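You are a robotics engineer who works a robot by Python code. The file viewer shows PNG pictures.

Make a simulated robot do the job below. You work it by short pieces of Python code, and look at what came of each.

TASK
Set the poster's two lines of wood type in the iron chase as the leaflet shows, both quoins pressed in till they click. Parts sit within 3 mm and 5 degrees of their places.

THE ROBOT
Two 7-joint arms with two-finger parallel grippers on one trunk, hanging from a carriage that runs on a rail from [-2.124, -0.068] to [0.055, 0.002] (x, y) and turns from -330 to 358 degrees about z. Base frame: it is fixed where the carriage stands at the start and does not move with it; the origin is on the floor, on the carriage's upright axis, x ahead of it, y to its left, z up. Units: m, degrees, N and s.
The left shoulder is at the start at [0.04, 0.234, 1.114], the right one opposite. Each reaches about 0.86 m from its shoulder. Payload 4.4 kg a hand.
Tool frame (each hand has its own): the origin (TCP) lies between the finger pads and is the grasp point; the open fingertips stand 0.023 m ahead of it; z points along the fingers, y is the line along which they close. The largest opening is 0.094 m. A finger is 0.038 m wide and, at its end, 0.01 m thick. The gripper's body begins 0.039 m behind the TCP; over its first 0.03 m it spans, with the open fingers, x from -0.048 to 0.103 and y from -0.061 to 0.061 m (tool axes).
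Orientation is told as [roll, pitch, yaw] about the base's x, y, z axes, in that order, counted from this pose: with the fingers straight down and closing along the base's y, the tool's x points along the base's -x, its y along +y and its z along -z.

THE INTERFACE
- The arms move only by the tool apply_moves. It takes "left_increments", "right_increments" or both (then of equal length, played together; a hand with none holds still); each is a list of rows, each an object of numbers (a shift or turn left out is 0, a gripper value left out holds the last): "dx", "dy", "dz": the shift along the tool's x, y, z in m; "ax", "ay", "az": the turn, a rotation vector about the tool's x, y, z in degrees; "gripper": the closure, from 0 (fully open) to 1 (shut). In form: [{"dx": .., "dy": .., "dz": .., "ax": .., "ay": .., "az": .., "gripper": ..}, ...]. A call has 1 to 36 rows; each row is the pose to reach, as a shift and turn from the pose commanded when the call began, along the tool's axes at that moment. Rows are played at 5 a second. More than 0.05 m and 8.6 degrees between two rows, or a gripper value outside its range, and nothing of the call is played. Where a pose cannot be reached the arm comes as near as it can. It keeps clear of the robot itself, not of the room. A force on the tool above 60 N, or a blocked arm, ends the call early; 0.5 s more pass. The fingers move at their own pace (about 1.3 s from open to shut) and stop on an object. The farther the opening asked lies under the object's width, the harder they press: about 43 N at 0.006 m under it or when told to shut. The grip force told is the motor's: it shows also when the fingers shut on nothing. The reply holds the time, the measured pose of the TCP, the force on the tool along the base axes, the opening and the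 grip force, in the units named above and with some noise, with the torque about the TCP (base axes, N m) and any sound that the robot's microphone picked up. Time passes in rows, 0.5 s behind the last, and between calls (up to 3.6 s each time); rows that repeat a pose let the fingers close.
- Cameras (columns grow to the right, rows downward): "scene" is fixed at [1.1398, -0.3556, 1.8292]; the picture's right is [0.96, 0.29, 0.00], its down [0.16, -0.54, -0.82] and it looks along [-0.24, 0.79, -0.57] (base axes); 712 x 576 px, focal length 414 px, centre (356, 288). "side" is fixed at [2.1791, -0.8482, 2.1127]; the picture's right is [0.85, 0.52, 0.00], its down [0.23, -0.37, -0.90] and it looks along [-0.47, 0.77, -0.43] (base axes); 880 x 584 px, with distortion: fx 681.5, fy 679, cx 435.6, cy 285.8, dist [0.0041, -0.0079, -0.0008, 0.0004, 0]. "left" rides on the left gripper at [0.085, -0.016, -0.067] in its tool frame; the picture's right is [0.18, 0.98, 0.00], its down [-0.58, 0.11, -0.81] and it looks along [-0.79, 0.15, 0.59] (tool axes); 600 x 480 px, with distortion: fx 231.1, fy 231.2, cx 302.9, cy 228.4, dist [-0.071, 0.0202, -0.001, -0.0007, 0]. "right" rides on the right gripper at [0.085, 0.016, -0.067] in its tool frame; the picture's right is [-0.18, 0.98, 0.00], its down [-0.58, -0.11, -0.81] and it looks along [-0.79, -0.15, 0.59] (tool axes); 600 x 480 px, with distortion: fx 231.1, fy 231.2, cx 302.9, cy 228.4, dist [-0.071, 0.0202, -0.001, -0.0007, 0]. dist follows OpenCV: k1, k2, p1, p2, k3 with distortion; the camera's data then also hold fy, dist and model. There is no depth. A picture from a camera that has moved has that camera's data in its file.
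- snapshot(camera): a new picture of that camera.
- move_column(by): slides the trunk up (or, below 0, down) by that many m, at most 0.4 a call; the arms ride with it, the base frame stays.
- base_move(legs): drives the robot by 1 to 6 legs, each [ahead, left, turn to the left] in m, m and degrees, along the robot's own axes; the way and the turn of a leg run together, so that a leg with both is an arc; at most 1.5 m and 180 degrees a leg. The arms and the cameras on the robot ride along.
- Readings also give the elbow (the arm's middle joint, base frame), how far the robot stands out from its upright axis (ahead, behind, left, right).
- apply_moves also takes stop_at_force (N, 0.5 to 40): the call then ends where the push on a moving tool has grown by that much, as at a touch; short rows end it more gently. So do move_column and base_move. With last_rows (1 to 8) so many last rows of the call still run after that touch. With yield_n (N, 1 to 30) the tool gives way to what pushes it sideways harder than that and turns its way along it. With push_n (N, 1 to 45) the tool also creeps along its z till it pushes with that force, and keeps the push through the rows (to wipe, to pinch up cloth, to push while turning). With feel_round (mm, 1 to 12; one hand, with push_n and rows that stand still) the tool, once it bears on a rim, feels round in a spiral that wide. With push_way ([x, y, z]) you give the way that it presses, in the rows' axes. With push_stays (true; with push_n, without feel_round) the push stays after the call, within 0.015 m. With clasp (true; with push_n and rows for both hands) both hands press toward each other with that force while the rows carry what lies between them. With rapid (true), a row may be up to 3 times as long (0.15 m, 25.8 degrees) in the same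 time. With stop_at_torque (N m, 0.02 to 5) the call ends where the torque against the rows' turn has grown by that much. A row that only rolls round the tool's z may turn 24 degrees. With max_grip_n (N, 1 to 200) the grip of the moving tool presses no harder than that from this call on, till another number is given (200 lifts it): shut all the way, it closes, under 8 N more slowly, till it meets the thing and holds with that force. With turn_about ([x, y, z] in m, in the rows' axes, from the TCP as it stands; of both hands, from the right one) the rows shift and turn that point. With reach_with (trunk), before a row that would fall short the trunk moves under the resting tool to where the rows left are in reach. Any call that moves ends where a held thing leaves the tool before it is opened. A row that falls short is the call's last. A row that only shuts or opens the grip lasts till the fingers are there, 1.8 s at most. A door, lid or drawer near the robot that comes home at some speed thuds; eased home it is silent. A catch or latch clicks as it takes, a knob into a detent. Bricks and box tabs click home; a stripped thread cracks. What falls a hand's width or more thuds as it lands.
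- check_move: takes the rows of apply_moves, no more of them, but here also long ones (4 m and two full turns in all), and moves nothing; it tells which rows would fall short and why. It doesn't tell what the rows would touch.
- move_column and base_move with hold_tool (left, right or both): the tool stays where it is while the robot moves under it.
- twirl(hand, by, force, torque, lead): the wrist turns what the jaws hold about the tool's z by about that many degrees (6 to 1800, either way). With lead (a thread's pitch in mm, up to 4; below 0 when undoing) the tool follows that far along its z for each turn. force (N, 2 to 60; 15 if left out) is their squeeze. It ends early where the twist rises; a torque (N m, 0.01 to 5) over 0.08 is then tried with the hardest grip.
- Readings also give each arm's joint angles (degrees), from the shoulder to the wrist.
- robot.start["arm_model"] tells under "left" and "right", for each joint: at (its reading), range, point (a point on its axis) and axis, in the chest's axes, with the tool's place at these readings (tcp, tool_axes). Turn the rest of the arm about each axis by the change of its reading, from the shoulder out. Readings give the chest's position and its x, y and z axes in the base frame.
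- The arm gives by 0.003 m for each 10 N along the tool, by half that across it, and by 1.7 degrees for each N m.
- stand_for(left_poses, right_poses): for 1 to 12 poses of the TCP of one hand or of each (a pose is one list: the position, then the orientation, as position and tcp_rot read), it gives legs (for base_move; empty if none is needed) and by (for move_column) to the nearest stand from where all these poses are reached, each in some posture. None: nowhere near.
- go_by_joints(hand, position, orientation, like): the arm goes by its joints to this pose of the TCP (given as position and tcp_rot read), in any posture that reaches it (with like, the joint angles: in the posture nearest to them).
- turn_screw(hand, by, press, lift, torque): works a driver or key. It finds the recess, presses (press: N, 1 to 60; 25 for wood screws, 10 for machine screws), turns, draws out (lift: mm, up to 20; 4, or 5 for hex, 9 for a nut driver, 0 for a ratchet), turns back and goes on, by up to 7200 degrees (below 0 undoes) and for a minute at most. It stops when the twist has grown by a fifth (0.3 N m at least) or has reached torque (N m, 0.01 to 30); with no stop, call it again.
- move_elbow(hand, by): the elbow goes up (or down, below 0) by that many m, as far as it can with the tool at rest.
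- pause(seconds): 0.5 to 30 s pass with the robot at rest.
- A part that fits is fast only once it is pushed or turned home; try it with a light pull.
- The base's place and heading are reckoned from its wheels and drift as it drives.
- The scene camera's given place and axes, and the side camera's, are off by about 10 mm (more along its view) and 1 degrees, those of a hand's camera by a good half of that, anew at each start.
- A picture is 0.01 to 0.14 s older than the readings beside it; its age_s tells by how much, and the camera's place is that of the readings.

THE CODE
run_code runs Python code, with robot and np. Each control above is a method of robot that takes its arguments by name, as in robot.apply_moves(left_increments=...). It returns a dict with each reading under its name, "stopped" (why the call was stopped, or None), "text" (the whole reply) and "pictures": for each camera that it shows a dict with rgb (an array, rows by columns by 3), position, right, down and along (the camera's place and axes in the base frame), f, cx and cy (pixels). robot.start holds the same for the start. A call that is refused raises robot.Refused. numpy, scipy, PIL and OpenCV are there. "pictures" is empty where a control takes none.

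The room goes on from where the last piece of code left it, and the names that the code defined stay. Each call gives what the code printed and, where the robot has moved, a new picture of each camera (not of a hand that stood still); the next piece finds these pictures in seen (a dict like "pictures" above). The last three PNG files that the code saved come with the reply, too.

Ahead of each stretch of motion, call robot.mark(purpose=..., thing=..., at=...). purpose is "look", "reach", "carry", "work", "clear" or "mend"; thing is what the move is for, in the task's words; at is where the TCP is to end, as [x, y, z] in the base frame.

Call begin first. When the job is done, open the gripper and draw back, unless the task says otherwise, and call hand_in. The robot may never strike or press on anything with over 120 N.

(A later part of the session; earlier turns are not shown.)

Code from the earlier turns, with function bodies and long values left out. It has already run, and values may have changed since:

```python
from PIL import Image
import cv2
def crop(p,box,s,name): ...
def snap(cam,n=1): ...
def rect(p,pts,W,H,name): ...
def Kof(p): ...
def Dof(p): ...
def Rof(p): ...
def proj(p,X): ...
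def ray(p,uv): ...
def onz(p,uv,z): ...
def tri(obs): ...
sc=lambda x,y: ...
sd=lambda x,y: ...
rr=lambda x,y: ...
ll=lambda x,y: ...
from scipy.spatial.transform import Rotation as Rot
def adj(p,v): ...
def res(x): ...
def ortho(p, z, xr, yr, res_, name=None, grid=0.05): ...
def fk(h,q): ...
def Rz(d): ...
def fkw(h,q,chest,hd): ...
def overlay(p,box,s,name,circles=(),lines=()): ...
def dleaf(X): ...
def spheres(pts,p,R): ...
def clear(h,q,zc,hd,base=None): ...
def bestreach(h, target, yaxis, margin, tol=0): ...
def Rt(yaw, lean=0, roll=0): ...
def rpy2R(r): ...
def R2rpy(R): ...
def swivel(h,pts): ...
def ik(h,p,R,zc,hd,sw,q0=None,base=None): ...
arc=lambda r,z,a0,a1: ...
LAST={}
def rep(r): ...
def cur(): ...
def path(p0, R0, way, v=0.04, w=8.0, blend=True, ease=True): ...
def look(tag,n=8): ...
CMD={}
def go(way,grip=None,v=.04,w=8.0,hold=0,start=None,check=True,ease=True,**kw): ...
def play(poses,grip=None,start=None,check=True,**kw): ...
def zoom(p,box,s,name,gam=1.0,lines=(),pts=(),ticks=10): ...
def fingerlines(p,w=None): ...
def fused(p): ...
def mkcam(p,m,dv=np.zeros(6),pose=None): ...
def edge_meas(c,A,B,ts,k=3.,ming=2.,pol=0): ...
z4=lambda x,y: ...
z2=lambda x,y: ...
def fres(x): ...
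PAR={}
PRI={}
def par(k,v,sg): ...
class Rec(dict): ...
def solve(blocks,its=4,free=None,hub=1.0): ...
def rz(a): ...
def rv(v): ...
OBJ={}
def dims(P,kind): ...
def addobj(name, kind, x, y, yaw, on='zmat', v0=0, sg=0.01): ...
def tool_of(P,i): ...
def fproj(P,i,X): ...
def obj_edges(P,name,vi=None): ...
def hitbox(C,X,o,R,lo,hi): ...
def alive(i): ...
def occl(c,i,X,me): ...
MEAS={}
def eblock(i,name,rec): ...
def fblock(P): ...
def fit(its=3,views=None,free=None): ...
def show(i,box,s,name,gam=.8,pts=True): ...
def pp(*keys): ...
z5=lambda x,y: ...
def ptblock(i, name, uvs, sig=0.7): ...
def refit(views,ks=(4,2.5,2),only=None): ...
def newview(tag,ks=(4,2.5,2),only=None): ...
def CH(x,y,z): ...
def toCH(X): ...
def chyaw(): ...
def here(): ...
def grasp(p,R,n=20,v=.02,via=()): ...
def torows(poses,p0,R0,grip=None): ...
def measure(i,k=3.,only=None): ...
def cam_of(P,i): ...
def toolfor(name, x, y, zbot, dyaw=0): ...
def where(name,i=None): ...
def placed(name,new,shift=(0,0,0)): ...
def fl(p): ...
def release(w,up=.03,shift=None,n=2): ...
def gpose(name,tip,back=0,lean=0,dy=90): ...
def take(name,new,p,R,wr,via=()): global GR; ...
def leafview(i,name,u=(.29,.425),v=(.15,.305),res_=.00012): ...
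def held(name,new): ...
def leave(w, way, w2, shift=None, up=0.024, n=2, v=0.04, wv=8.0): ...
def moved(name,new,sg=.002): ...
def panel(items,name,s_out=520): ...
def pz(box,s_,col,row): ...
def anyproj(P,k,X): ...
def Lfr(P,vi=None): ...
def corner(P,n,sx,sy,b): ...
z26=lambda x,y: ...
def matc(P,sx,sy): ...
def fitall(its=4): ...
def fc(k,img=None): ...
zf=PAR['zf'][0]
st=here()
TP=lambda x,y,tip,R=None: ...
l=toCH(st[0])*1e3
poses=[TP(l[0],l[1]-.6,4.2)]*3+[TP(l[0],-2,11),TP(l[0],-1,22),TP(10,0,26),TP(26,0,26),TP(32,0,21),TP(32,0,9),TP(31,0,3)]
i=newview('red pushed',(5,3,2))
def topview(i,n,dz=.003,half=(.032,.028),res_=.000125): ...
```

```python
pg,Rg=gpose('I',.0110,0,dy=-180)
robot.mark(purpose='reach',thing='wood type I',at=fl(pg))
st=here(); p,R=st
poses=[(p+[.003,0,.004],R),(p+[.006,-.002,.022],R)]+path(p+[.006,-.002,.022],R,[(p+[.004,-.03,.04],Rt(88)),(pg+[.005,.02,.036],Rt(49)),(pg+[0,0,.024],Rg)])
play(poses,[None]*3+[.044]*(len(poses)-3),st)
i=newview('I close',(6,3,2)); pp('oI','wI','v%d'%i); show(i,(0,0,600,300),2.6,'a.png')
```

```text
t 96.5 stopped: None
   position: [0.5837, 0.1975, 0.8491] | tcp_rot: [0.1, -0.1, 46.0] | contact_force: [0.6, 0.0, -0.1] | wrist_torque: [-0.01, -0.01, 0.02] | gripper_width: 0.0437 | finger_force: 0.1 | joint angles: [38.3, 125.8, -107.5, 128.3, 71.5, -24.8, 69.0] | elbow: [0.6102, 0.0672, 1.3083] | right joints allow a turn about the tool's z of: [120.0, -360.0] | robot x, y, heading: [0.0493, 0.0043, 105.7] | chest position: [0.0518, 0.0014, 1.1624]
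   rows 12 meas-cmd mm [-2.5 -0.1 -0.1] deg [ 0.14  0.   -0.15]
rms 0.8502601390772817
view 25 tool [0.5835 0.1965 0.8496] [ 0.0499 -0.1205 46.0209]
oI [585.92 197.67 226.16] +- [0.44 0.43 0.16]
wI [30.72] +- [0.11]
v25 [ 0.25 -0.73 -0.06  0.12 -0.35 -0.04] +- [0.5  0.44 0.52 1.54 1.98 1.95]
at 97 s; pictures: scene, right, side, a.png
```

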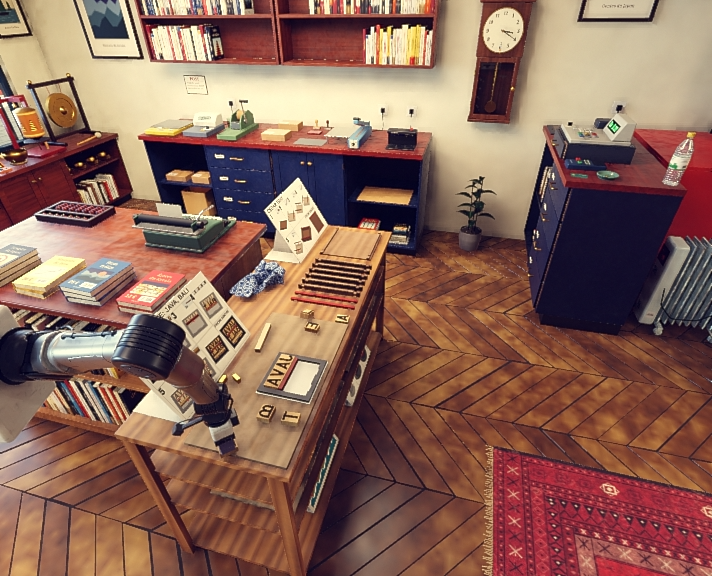

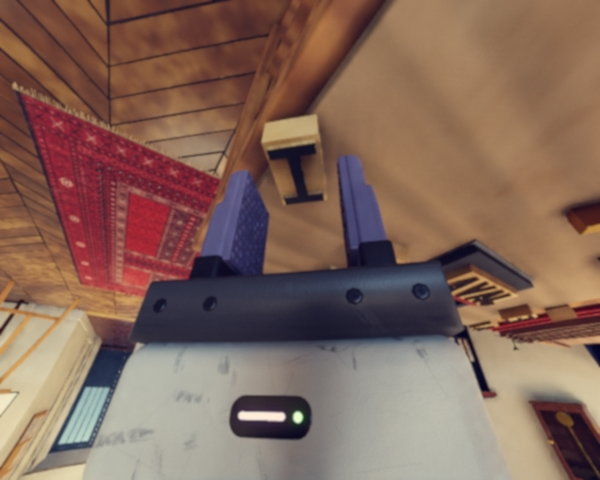

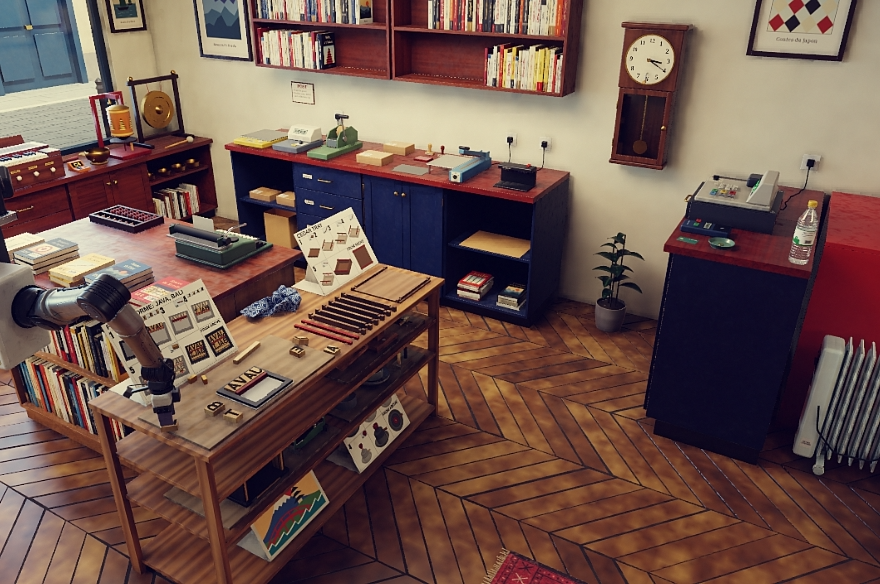

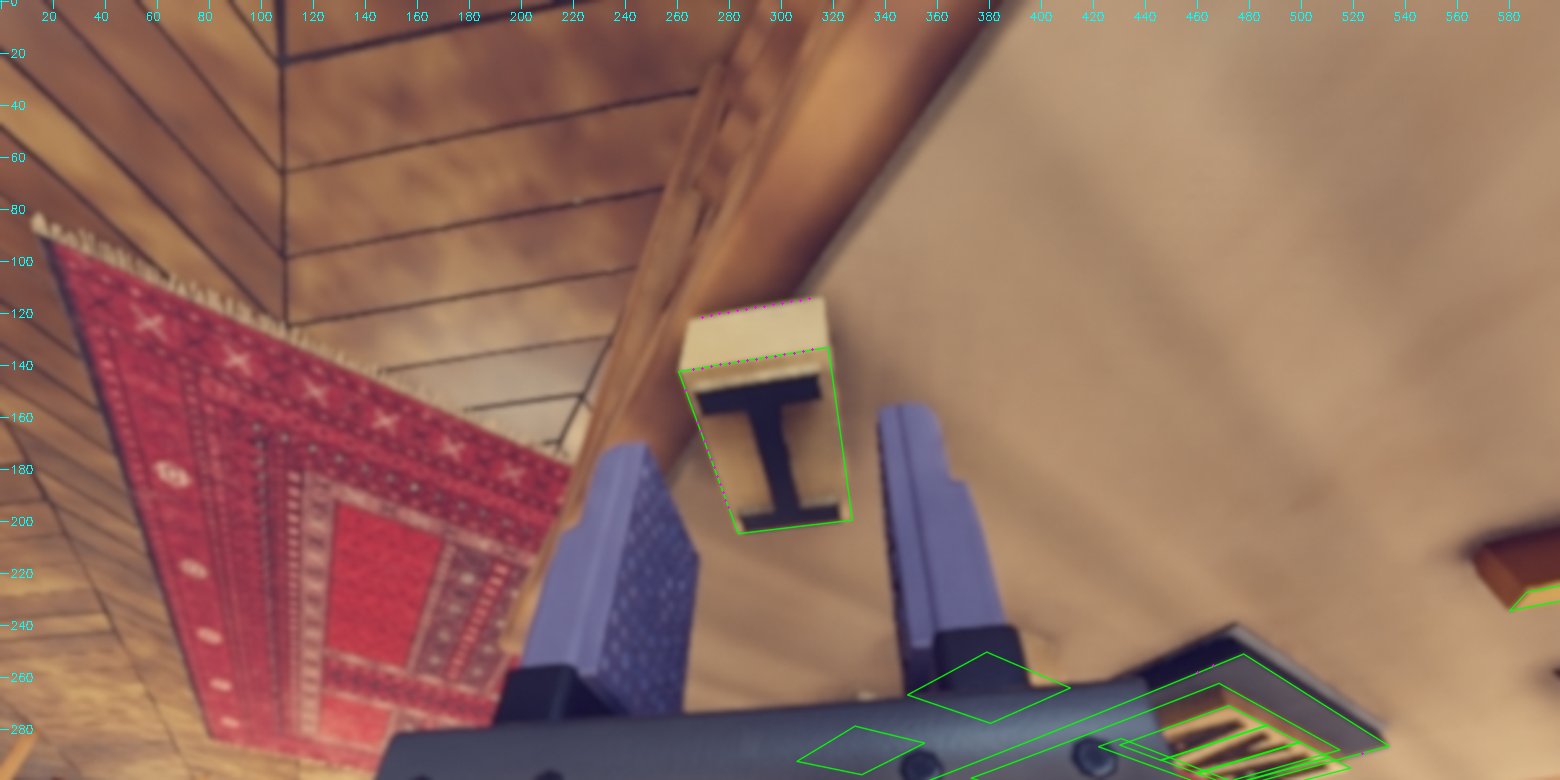

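```python
pg,Rg=gpose('I',.0108,0,dy=-180)
take('I','Ih',pg,Rg,(.027,.032),via=[(pg+[0,0,.015],Rg)])
zf=PAR['zf'][0]; pt,Rr=toolfor('Ih',.021,-.054,zf+.024,180)
robot.mark(purpose='carry',thing='wood type I',at=fl(pt-[0,0,.024]))
go([(pg+[0.001,.002,.028],Rg),(pg+[.008,.03,.038],Rt(40)),(pt+[-.002,-.012,.008],Rr),(pt,Rr)],v=.025,w=6)
i=newview('I over',(6,3,2)); where('Ih'); where('redc'); pp('gIh','chase','v%d'%i); show(i,(0,0,600,300),2.6,'a.png')
```

```text
t 98.2 stopped: None
   position: [0.5871, 0.1985, 0.8253] | tcp_rot: [0.0, 0.0, 46.1] | contact_force: [-0.6, 0.8, -1.0] | mean force: [-0.01, -0.08, 0.09] | wrist_torque: [0.0, -0.02, 0.05] | gripper_width: 0.0286 | finger_force: 42.8 | joint angles: [40.5, 122.2, -110.9, 125.7, 67.2, -24.2, 72.7] | elbow: [0.6177, 0.0759, 1.2878] | right joints allow a turn about the tool's z of: [120.0, -360.0] | robot x, y, heading: [0.0493, 0.0043, 105.7] | chest position: [0.0517, 0.0016, 1.1624]
   rows 5 meas-cmd mm [1.2 0.8 0.2] deg [ 0.    0.   -0.06]
t 101.4 stopped: None
   position: [0.673, 0.4499, 0.8512] | tcp_rot: [-0.1, 0.1, 2.0] | contact_force: [-0.1, -1.2, -0.4] | wrist_torque: [-0.04, -0.02, 0.04] | gripper_width: 0.0286 | finger_force: 43.0 | joint angles: [38.6, 101.0, -76.8, 85.9, 103.9, -53.9, 85.4] | elbow: [0.6308, 0.1837, 1.1994] | right joints allow a turn about the tool's z of: [80.0, -250.0] | robot x, y, heading: [0.0493, 0.0043, 105.7] | chest position: [0.0517, 0.0015, 1.1624]
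   rows 14 meas-cmd mm [ 1.1  1.8 -0.9] deg [-0.1   0.1   0.13]
rms 0.8468104095125362
view 26 tool [0.673  0.4507 0.8512] [-0.1333  0.1385  1.9675]
Ih in chase mm [ 21.34 -51.61] bottom over floor 23.17 rpy [   0.13   -0.19 -179.91]
redc in chase mm [-14.9   -0.21] bottom over floor 0.0 rpy [ 0.   0.  -0.2]
gIh [ 0.79 -0.11 -0.06 -0.13  0.98  0.06] +- [0.43 0.23 0.57 2.95 5.26 2.88]
chase [649.15 501.37   1.88] +- [0.28 0.32 0.09]
v26 [-0.29  0.1   0.08 -0.12 -0.29 -0.2 ] +- [0.35 0.36 0.26 1.09 1.47 0.92]
at 101 s; pictures: scene, right, side, a.png
```

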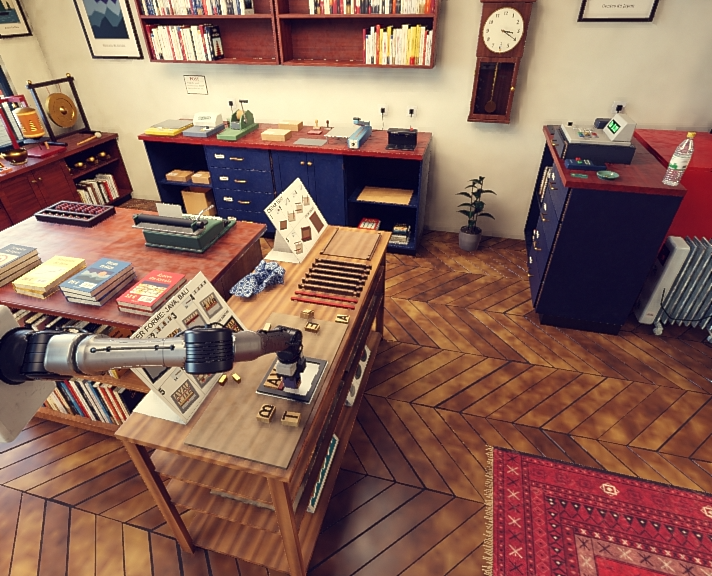

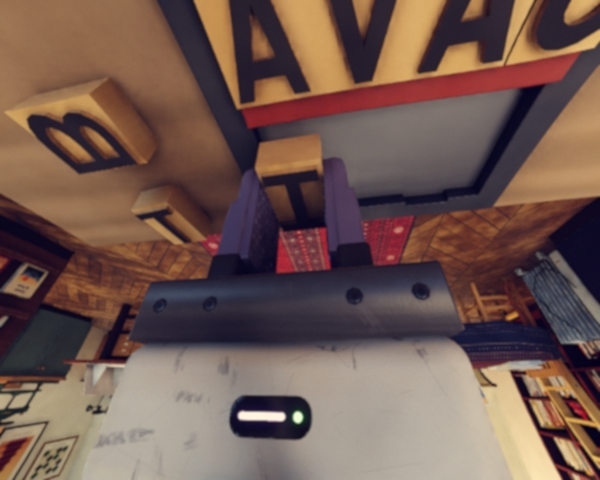

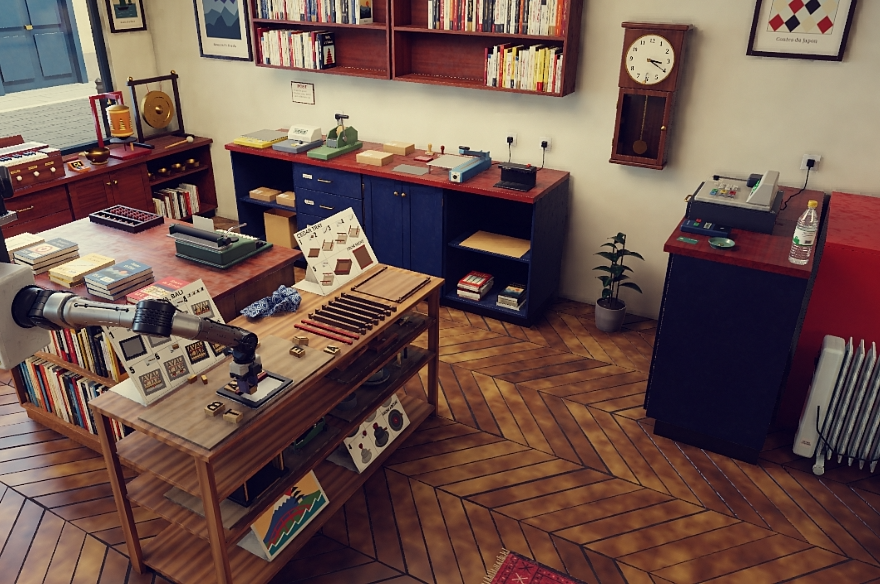

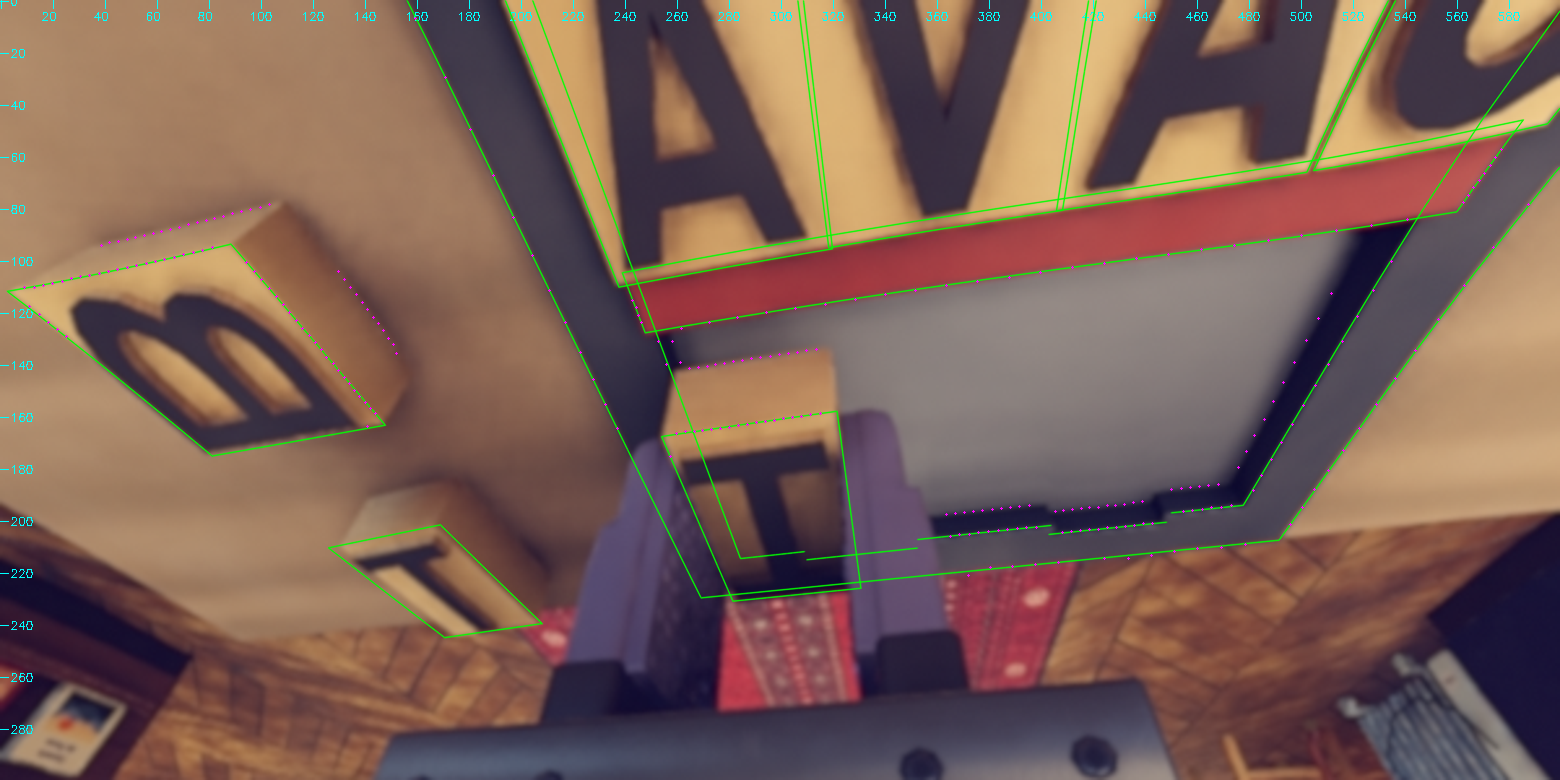

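```python
zf=PAR['zf'][0]; st=here()
poses=[toolfor('Ih',x/1e3,y/1e3,zf+z/1e3,180) for x,y,z in [(20.6,-53,19.5),(19.8,-54.2,15),(19,-55,10.5),(18.5,-55.4,6),(17.6,-56.3,2.2),(16.6,-57.3,.4)]]
play(poses,None,st,stop_at_force=4)
i=newview('I down',(5,3,2)); where('Ih'); where('redc'); show(i,(0,0,600,300),2.6,'a.png')
```

```text
t 103.1 stopped: None
   position: [0.6691, 0.444, 0.8285] | tcp_rot: [-0.1, 0.1, 2.0] | contact_force: [0.7, -0.4, -0.7] | wrist_torque: [0.01, -0.02, 0.02] | gripper_width: 0.0286 | finger_force: 42.9 | joint angles: [37.3, 99.7, -78.8, 86.1, 103.5, -50.4, 86.2] | elbow: [0.6341, 0.1923, 1.192] | right joints allow a turn about the tool's z of: [80.0, -260.0] | robot x, y, heading: [0.0493, 0.0043, 105.7] | chest position: [0.0518, 0.0015, 1.1623]
   rows 6 meas-cmd mm [ 0.7 -0.8  0.1] deg [-0.1   0.15  0.12]
rms 0.8439764608081355
view 27 tool [0.6684 0.4444 0.828 ] [-0.1301  0.1058  1.9838]
Ih in chase mm [ 16.56 -57.65] bottom over floor -0.02 rpy [   0.12   -0.14 -179.88]
redc in chase mm [-14.88  -0.2 ] bottom over floor 0.0 rpy [ 0.    0.   -0.18]
at 103 s; pictures: scene, right, side, a.png
```

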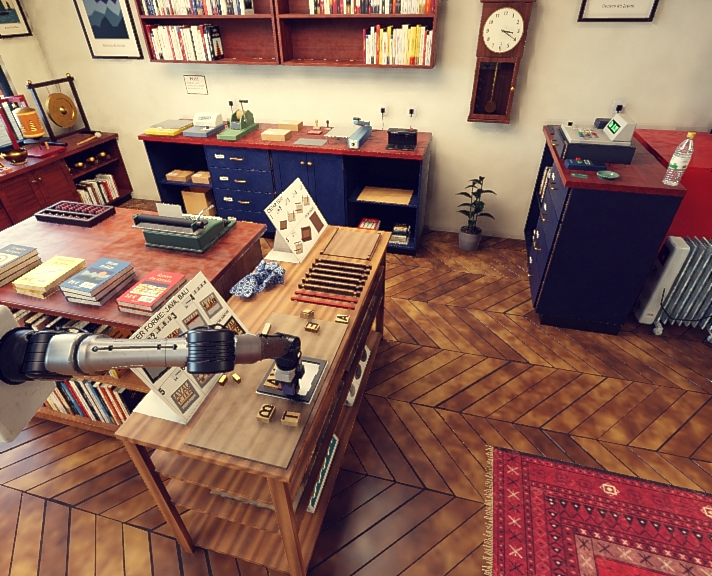

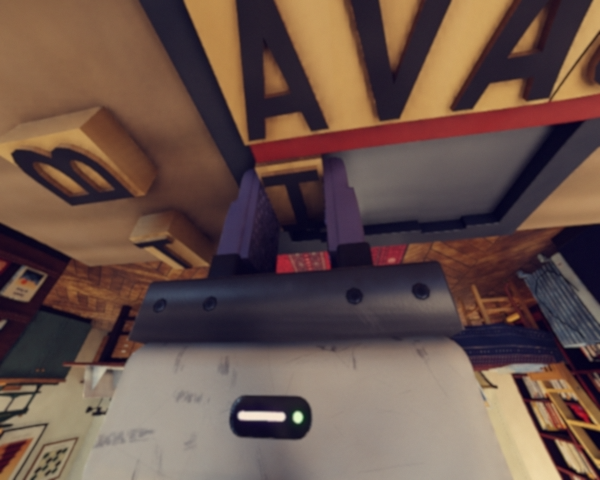

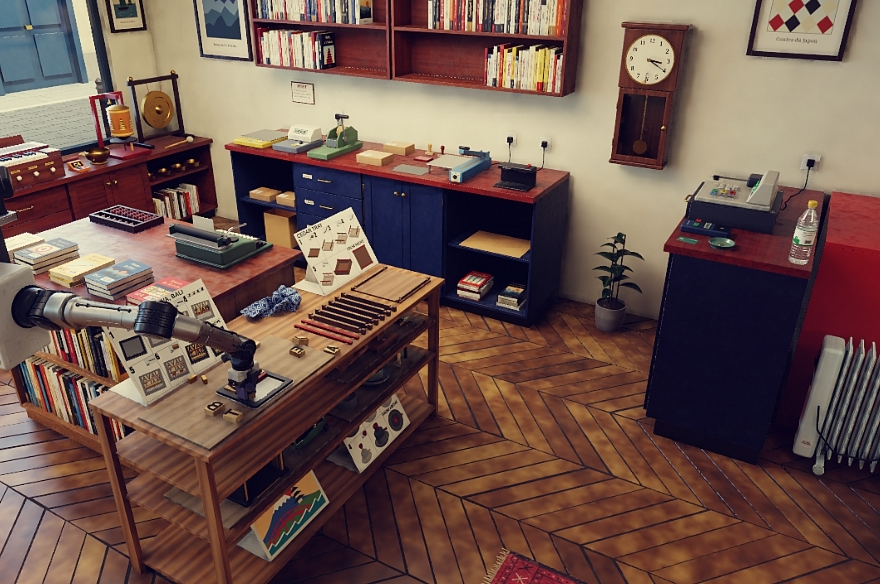

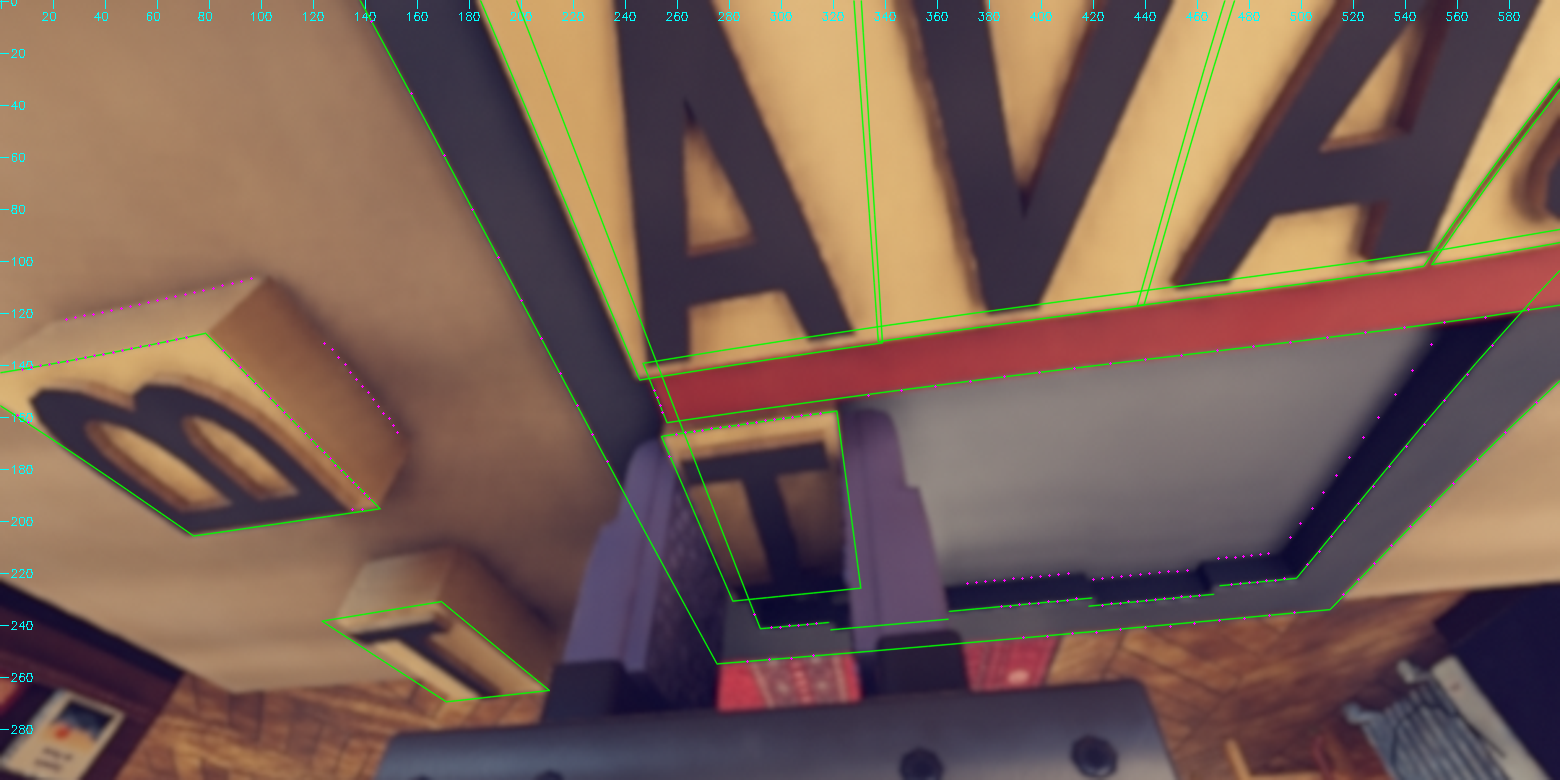

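```python
BASE=np.array([.0518,.0015])
def tcp_from_corner(c,R): return np.array(c)-R@[-.019,0,.023]
def Lgrasp(rel,along=.018,up=.004):
    o,Ro=Lfr(PAR); R=Ro@Rt(180,rel); return tcp_from_corner(o+Ro@[.025-along,0,-PAR['h'][0]+up],R),R
WL,WH,WW=.1437,.0170,.019
GW=(Rt(90,55),None); GWp=tcp_from_corner([0,-WL+.026,.003],GW[0])   # in the frame of the strip's lower tip edge
def rakepose(x,y,z,yaw,pitch,roll=0):
    Rs=Rz(yaw-90)@Rot.from_euler('x',-pitch,degrees=True).as_matrix()@Rot.from_euler('y',-roll,degrees=True).as_matrix()
    return np.array([x,y,z])+Rs@GWp,Rs@GW[0]
TT={'L55':Lgrasp(55),'L58':Lgrasp(58,.016),'r0':rakepose(.754,.843,.789,90,8),'r0y':rakepose(.757,.843,.789,82,8),'r0r':rakepose(.755,.843,.790,86,8,12),'r1':rakepose(.68,.85,.786,92,22),'r2':rakepose(.58,.85,.786,93,22),
 'A45':(tcp_from_corner([.55,.829,.7875],Rt(92,45)),Rt(92,45)),'A40':(tcp_from_corner([.52,.825,.7885],Rt(92,40)),Rt(92,40)),'A35':(tcp_from_corner([.50,.825,.7885],Rt(92,35)),Rt(92,35)),'Lv':(np.array([.543,.715,.82]),Rt(83))}
for hd,zc in [(105.7,1.162),(105.7,1.11),(112,1.12),(117,1.13)]:
    print('---',hd,zc); sh=np.r_[BASE,zc]+Rz(hd)@[.04,-.2344,0]
    for k,(p,R) in TT.items():
        d=np.linalg.norm(np.array(p)-R[:,2]*.162-sh); out=[]; qq=''
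        if d<.702:
            for sw in (40,80,120):
                q,e=ik('right',np.array(p),R,zc,hd,sw,q0=[60,60,-80,40,110,-50,0]); c=clear('right',q,zc,hd); out.append(round(c.min()*1000))
                if sw==80: qq=np.round(q)
        print('%6s d=%.3f'%(k,d),out,qq)
```

```text
--- 105.7 1.162
   L55 d=0.691 [69, 65, 51] [ 63.  53. -82.  31.  93. -34.  -2.]
   L58 d=0.685 [73, 68, 54] [ 61.  56. -81.  36.  89. -30.   3.]
    r0 d=0.722 [] 
   r0y d=0.702 [79, 77, 71] [ 49.  61. -65.  17. 136. -31. -53.]
   r0r d=0.699 [82, 81, 72] [ 47.  63. -63.  22. 128. -25. -58.]
    r1 d=0.696 [87, 84, 73] [ 60.  64. -75.  27. 116. -44. -37.]
    r2 d=0.642 [101, 97, 78] [ 55.  72. -73.  58.  91. -38.  -3.]
   A45 d=0.698 [58, 55, 45] [ 59.  49. -80.  24. 120. -25. -34.]
   A40 d=0.687 [67, 62, 47] [ 61.  52. -82.  35. 101. -28. -12.]
   A35 d=0.686 [57, 57, 45] [ 64.  51. -84.  35.  96. -33.  -6.]
    Lv d=0.695 [69, 65, 51] [ 70.  51. -87.  28.  96. -73.  -2.]
--- 105.7 1.11
   L55 d=0.676 [49, 50, 39] [ 69.  59. -86.  42.  87. -38.   7.]
   L58 d=0.669 [51, 54, 42] [ 67.  61. -84.  46.  84. -34.  11.]
    r0 d=0.707 [] 
   r0y d=0.685 [68, 71, 64] [ 47.  71. -63.  36. 119. -28. -33.]
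   r0r d=0.683 [69, 72, 65] [ 46.  72. -62.  38. 110. -25. -37.]
    r1 d=0.684 [67, 68, 59] [ 67.  70. -81.  37. 111. -46. -29.]
    r2 d=0.629 [73, 74, 64] [ 66.  75. -82.  63.  91. -41.  -0.]
   A45 d=0.681 [44, 47, 36] [ 64.  58. -82.  39. 103. -26. -14.]
   A40 d=0.670 [46, 48, 36] [ 67.  58. -85.  45.  92. -31.  -1.]
   A35 d=0.670 [44, 45, 33] [ 70.  57. -88.  45.  91. -37.   3.]
    Lv d=0.683 [47, 46, 35] [ 77.  57. -91.  37.  96. -76.   3.]
--- 112 1.12
   L55 d=0.664 [43, 41, 26] [ 57.  69. -74.  49.  84. -37.  10.]
   L58 d=0.658 [45, 43, 28] [ 54.  71. -71.  52.  80. -33.  14.]
    r0 d=0.703 [] 
   r0y d=0.681 [55, 55, 47] [ 17.  76. -32.  39. 119. -27. -35.]
   r0r d=0.679 [56, 56, 47] [ 14.  76. -30.  40. 111. -24. -39.]
    r1 d=0.676 [56, 55, 44] [ 43.  79. -57.  42. 110. -45. -28.]
    r2 d=0.619 [61, 59, 47] [ 28.  83. -43.  67.  90. -40.   0.]
   A45 d=0.670 [39, 37, 24] [ 52.  67. -70.  46.  99. -24. -10.]
   A40 d=0.658 [41, 39, 24] [ 55.  68. -74.  51.  88. -30.   3.]
   A35 d=0.657 [40, 37, 21] [ 60.  67. -78.  52.  87. -36.   6.]
    Lv d=0.670 [44, 40, 24] [ 70.  68. -85.  45.  94. -75.   6.]
--- 117 1.13
   L55 d=0.658 [40, 34, 16] [ 39.  75. -56.  52.  82. -36.  11.]
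   L58 d=0.652 [42, 35, 18] [ 33.  76. -50.  54.  79. -32.  14.]
    r0 d=0.703 [] 
   r0y d=0.681 [47, 45, 34] [-12.  76.  -3.  39. 122. -27. -38.]
   r0r d=0.678 [48, 46, 34] [-14.  76.  -1.  41. 114. -24. -43.]
    r1 d=0.674 [50, 46, 33] [  1.  81. -15.  43. 110. -44. -30.]
    r2 d=0.614 [56, 51, 35] [ 149.   98. -164.   68.   90.  -40.   -1.]
   A45 d=0.664 [36, 30, 13] [ 34.  72. -52.  48.  98. -23. -10.]
   A40 d=0.652 [38, 31, 13] [ 38.  73. -56.  54.  87. -29.   3.]
   A35 d=0.650 [38, 31, 11] [ 45.  73. -63.  55.  85. -35.   7.]
    Lv d=0.662 [43, 34, 15] [ 57.  75. -72.  49.  93. -74.   6.]
at 103 s; pictures: none, as the robot has not moved
```

```python
def armclear():
    q=LAST['right_joint angles']; c=clear('right',q,LAST['chest position'][2],LAST['robot x, y, heading'][2]); pts=fk('right',q)[0]
    print('leaflet clearance %.3f swivel %.0f reach %.3f'%(c.min(),swivel('right',pts),np.linalg.norm(pts[5]-pts[1])))
robot.mark(purpose='clear',thing='wood type I',at=fl(here()[0]+[0,0,.03]))
pg,Rg=Lgrasp(53,.019,.0045); print(pg,R2rpy(Rg))
robot.mark(purpose='reach',thing='wood type L',at=fl(pg))
pre=pg-Rg[:,2]*.022+[0,0,.012]
leave(.039,[(here()[0]+[-.004,.012,.042],Rt(8)),(pre+[0,0,.05],Rg)],.05); placed('Ih','Ic')
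rep(robot.move_column(by=-.05)); CMD['pose']=None; armclear()
OBJ['L']['skip']=False; OBJ['E']['skip']=False
i=newview('L close',(7,4,2)); print(PAR['Lp'][:3],np.degrees(PAR['Lp'][3:])); pp('wL','oE','v%d'%i); show(i,(0,0,600,300),2.6,'a.png')
```

```text
[0.5659 0.7847 0.8054] [ -2.0714 -33.0805  84.7794]
t 107.3 stopped: None
   position: [0.5647, 0.7708, 0.884] | tcp_rot: [-2.2, -33.1, 85.1] | contact_force: [0.0, -0.6, -0.3] | wrist_torque: [0.0, 0.02, -0.03] | gripper_width: 0.0497 | finger_force: 0.0 | joint angles: [58.8, 62.1, -60.6, 49.8, 71.2, -49.5, 9.5] | elbow: [0.5228, 0.3642, 1.0732] | right joints allow a turn about the tool's z of: [160.0, -180.0] | robot x, y, heading: [0.0493, 0.0043, 105.7] | chest position: [0.0523, 0.001, 1.1636]
   rows 17 meas-cmd mm [ 0.7 -2.  -1.8] deg [ 0.01 -0.11  0.25]
t 108.5 stopped: None
   position: [0.5654, 0.7721, 0.8357] | tcp_rot: [-2.3, -33.0, 84.8] | contact_force: [0.6, -0.3, -0.5] | wrist_torque: [-0.01, 0.01, -0.01] | gripper_width: 0.0497 | finger_force: 0.0 | joint angles: [60.1, 62.4, -63.4, 49.8, 72.5, -48.6, 10.0] | elbow: [0.5233, 0.3637, 1.0267] | robot x, y, heading: [0.0493, 0.0043, 105.7] | chest position: [0.0502, 0.0017, 1.1149]
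leaflet clearance 0.058 swivel 95 reach 0.662
rms 0.8484031950789971
view 28 tool [0.5651 0.7709 0.834 ] [ -2.3111 -32.9186  84.8794]
[0.5687 0.8245 0.8105] [-20.3215   0.7826 -96.8196]
wL [34.04] +- [0.68]
oE [621.7  745.71  -1.9 ] +- [0.68 0.9  0.54]
v28 [ 0.26 -0.47 -1.2  -0.98  0.17 -0.12] +- [0.69 0.91 0.37 1.96 1.79 1.98]
at 109 s; pictures: scene, right, left, side, a.png
```

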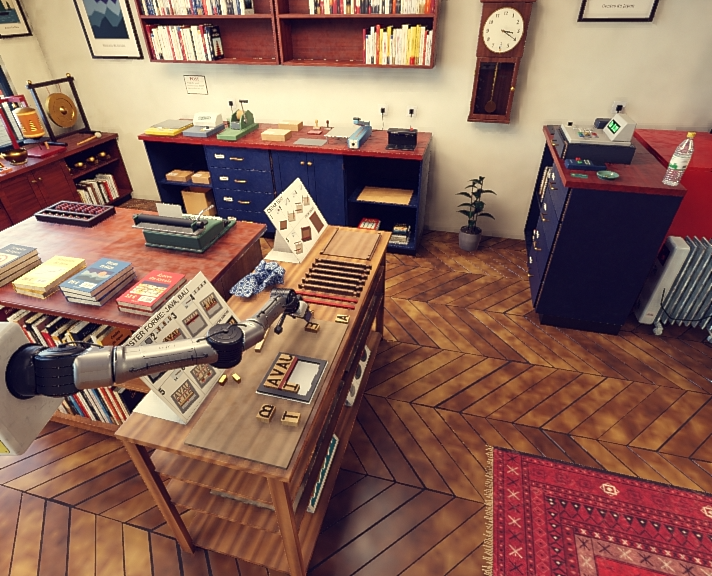

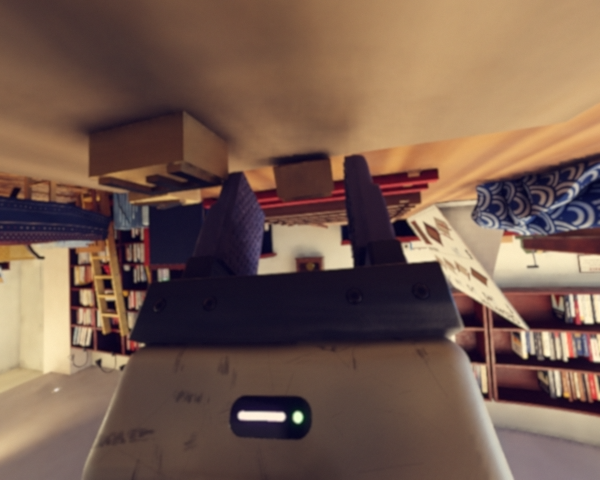

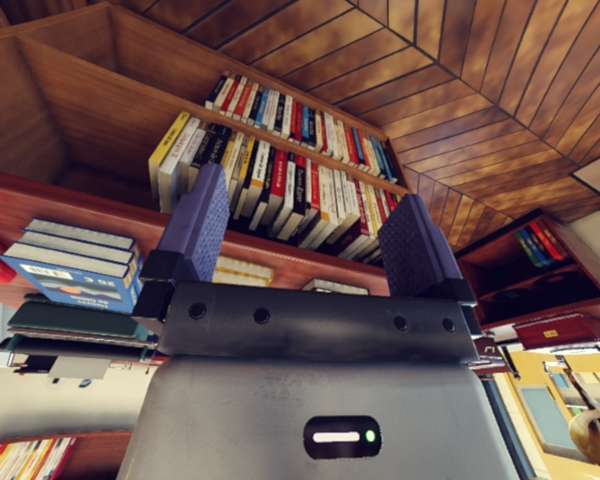

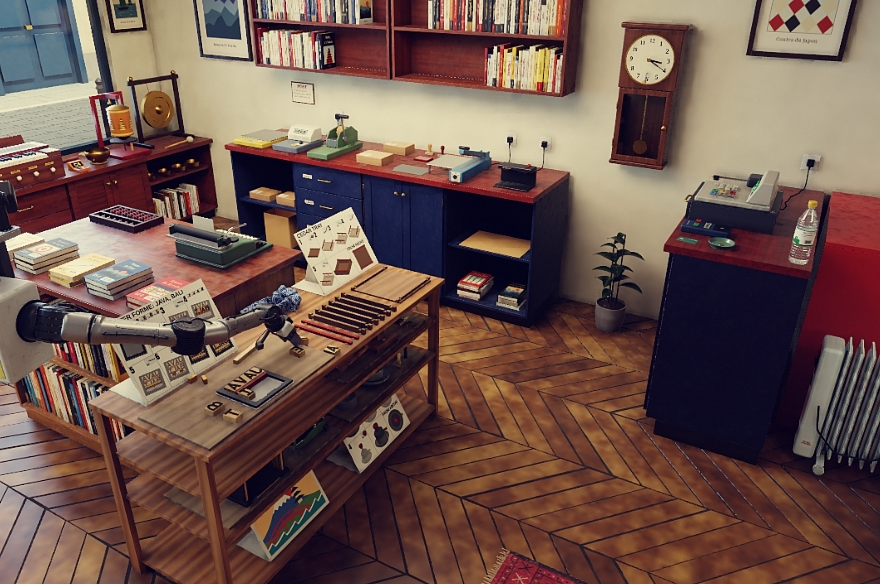

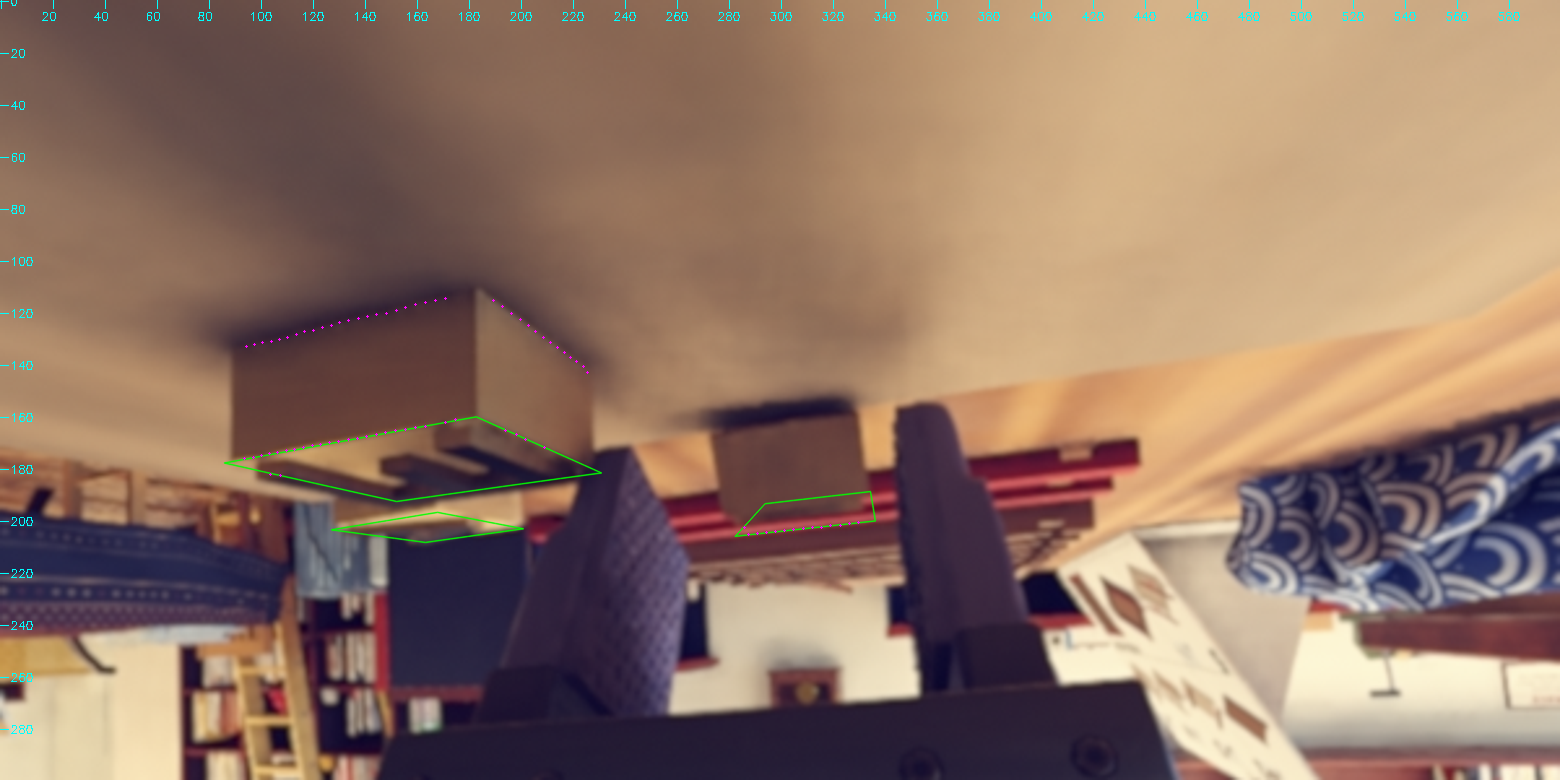

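```python
OBJ['L']['skip']=True; MEAS.pop((28,'L'),None); PAR['Lp'][:]=PRI['Lp'][0]
c=cam_of(PAR,28); zoom(c,(250,135,360,220),11,'a.png',.6,list(obj_edges(PAR,'L')))
Sx=snap('scene',6); Dx=snap('side',6)
t,R=here()
def boxl(lo,hi):
    P_=np.array([[x,y,z] for x in (lo[0],hi[0]) for y in (lo[1],hi[1]) for z in (lo[2],hi[2])])@R.T+t
    return [P_[[a,b]] for a in range(8) for b in range(a) if bin(a^b).count('1')==1]
Lb=boxl([-.048,-.061,-.069],[.103,.061,-.039])
zoom(fc('S',Sx),(255,275,335,355),12,'b.png',.6,Lb); zoom(fc('D',Dx),(235,290,325,370),12,'c.png',.6,Lb)
```

```text
at 109 s; pictures: a.png, b.png, c.png
```

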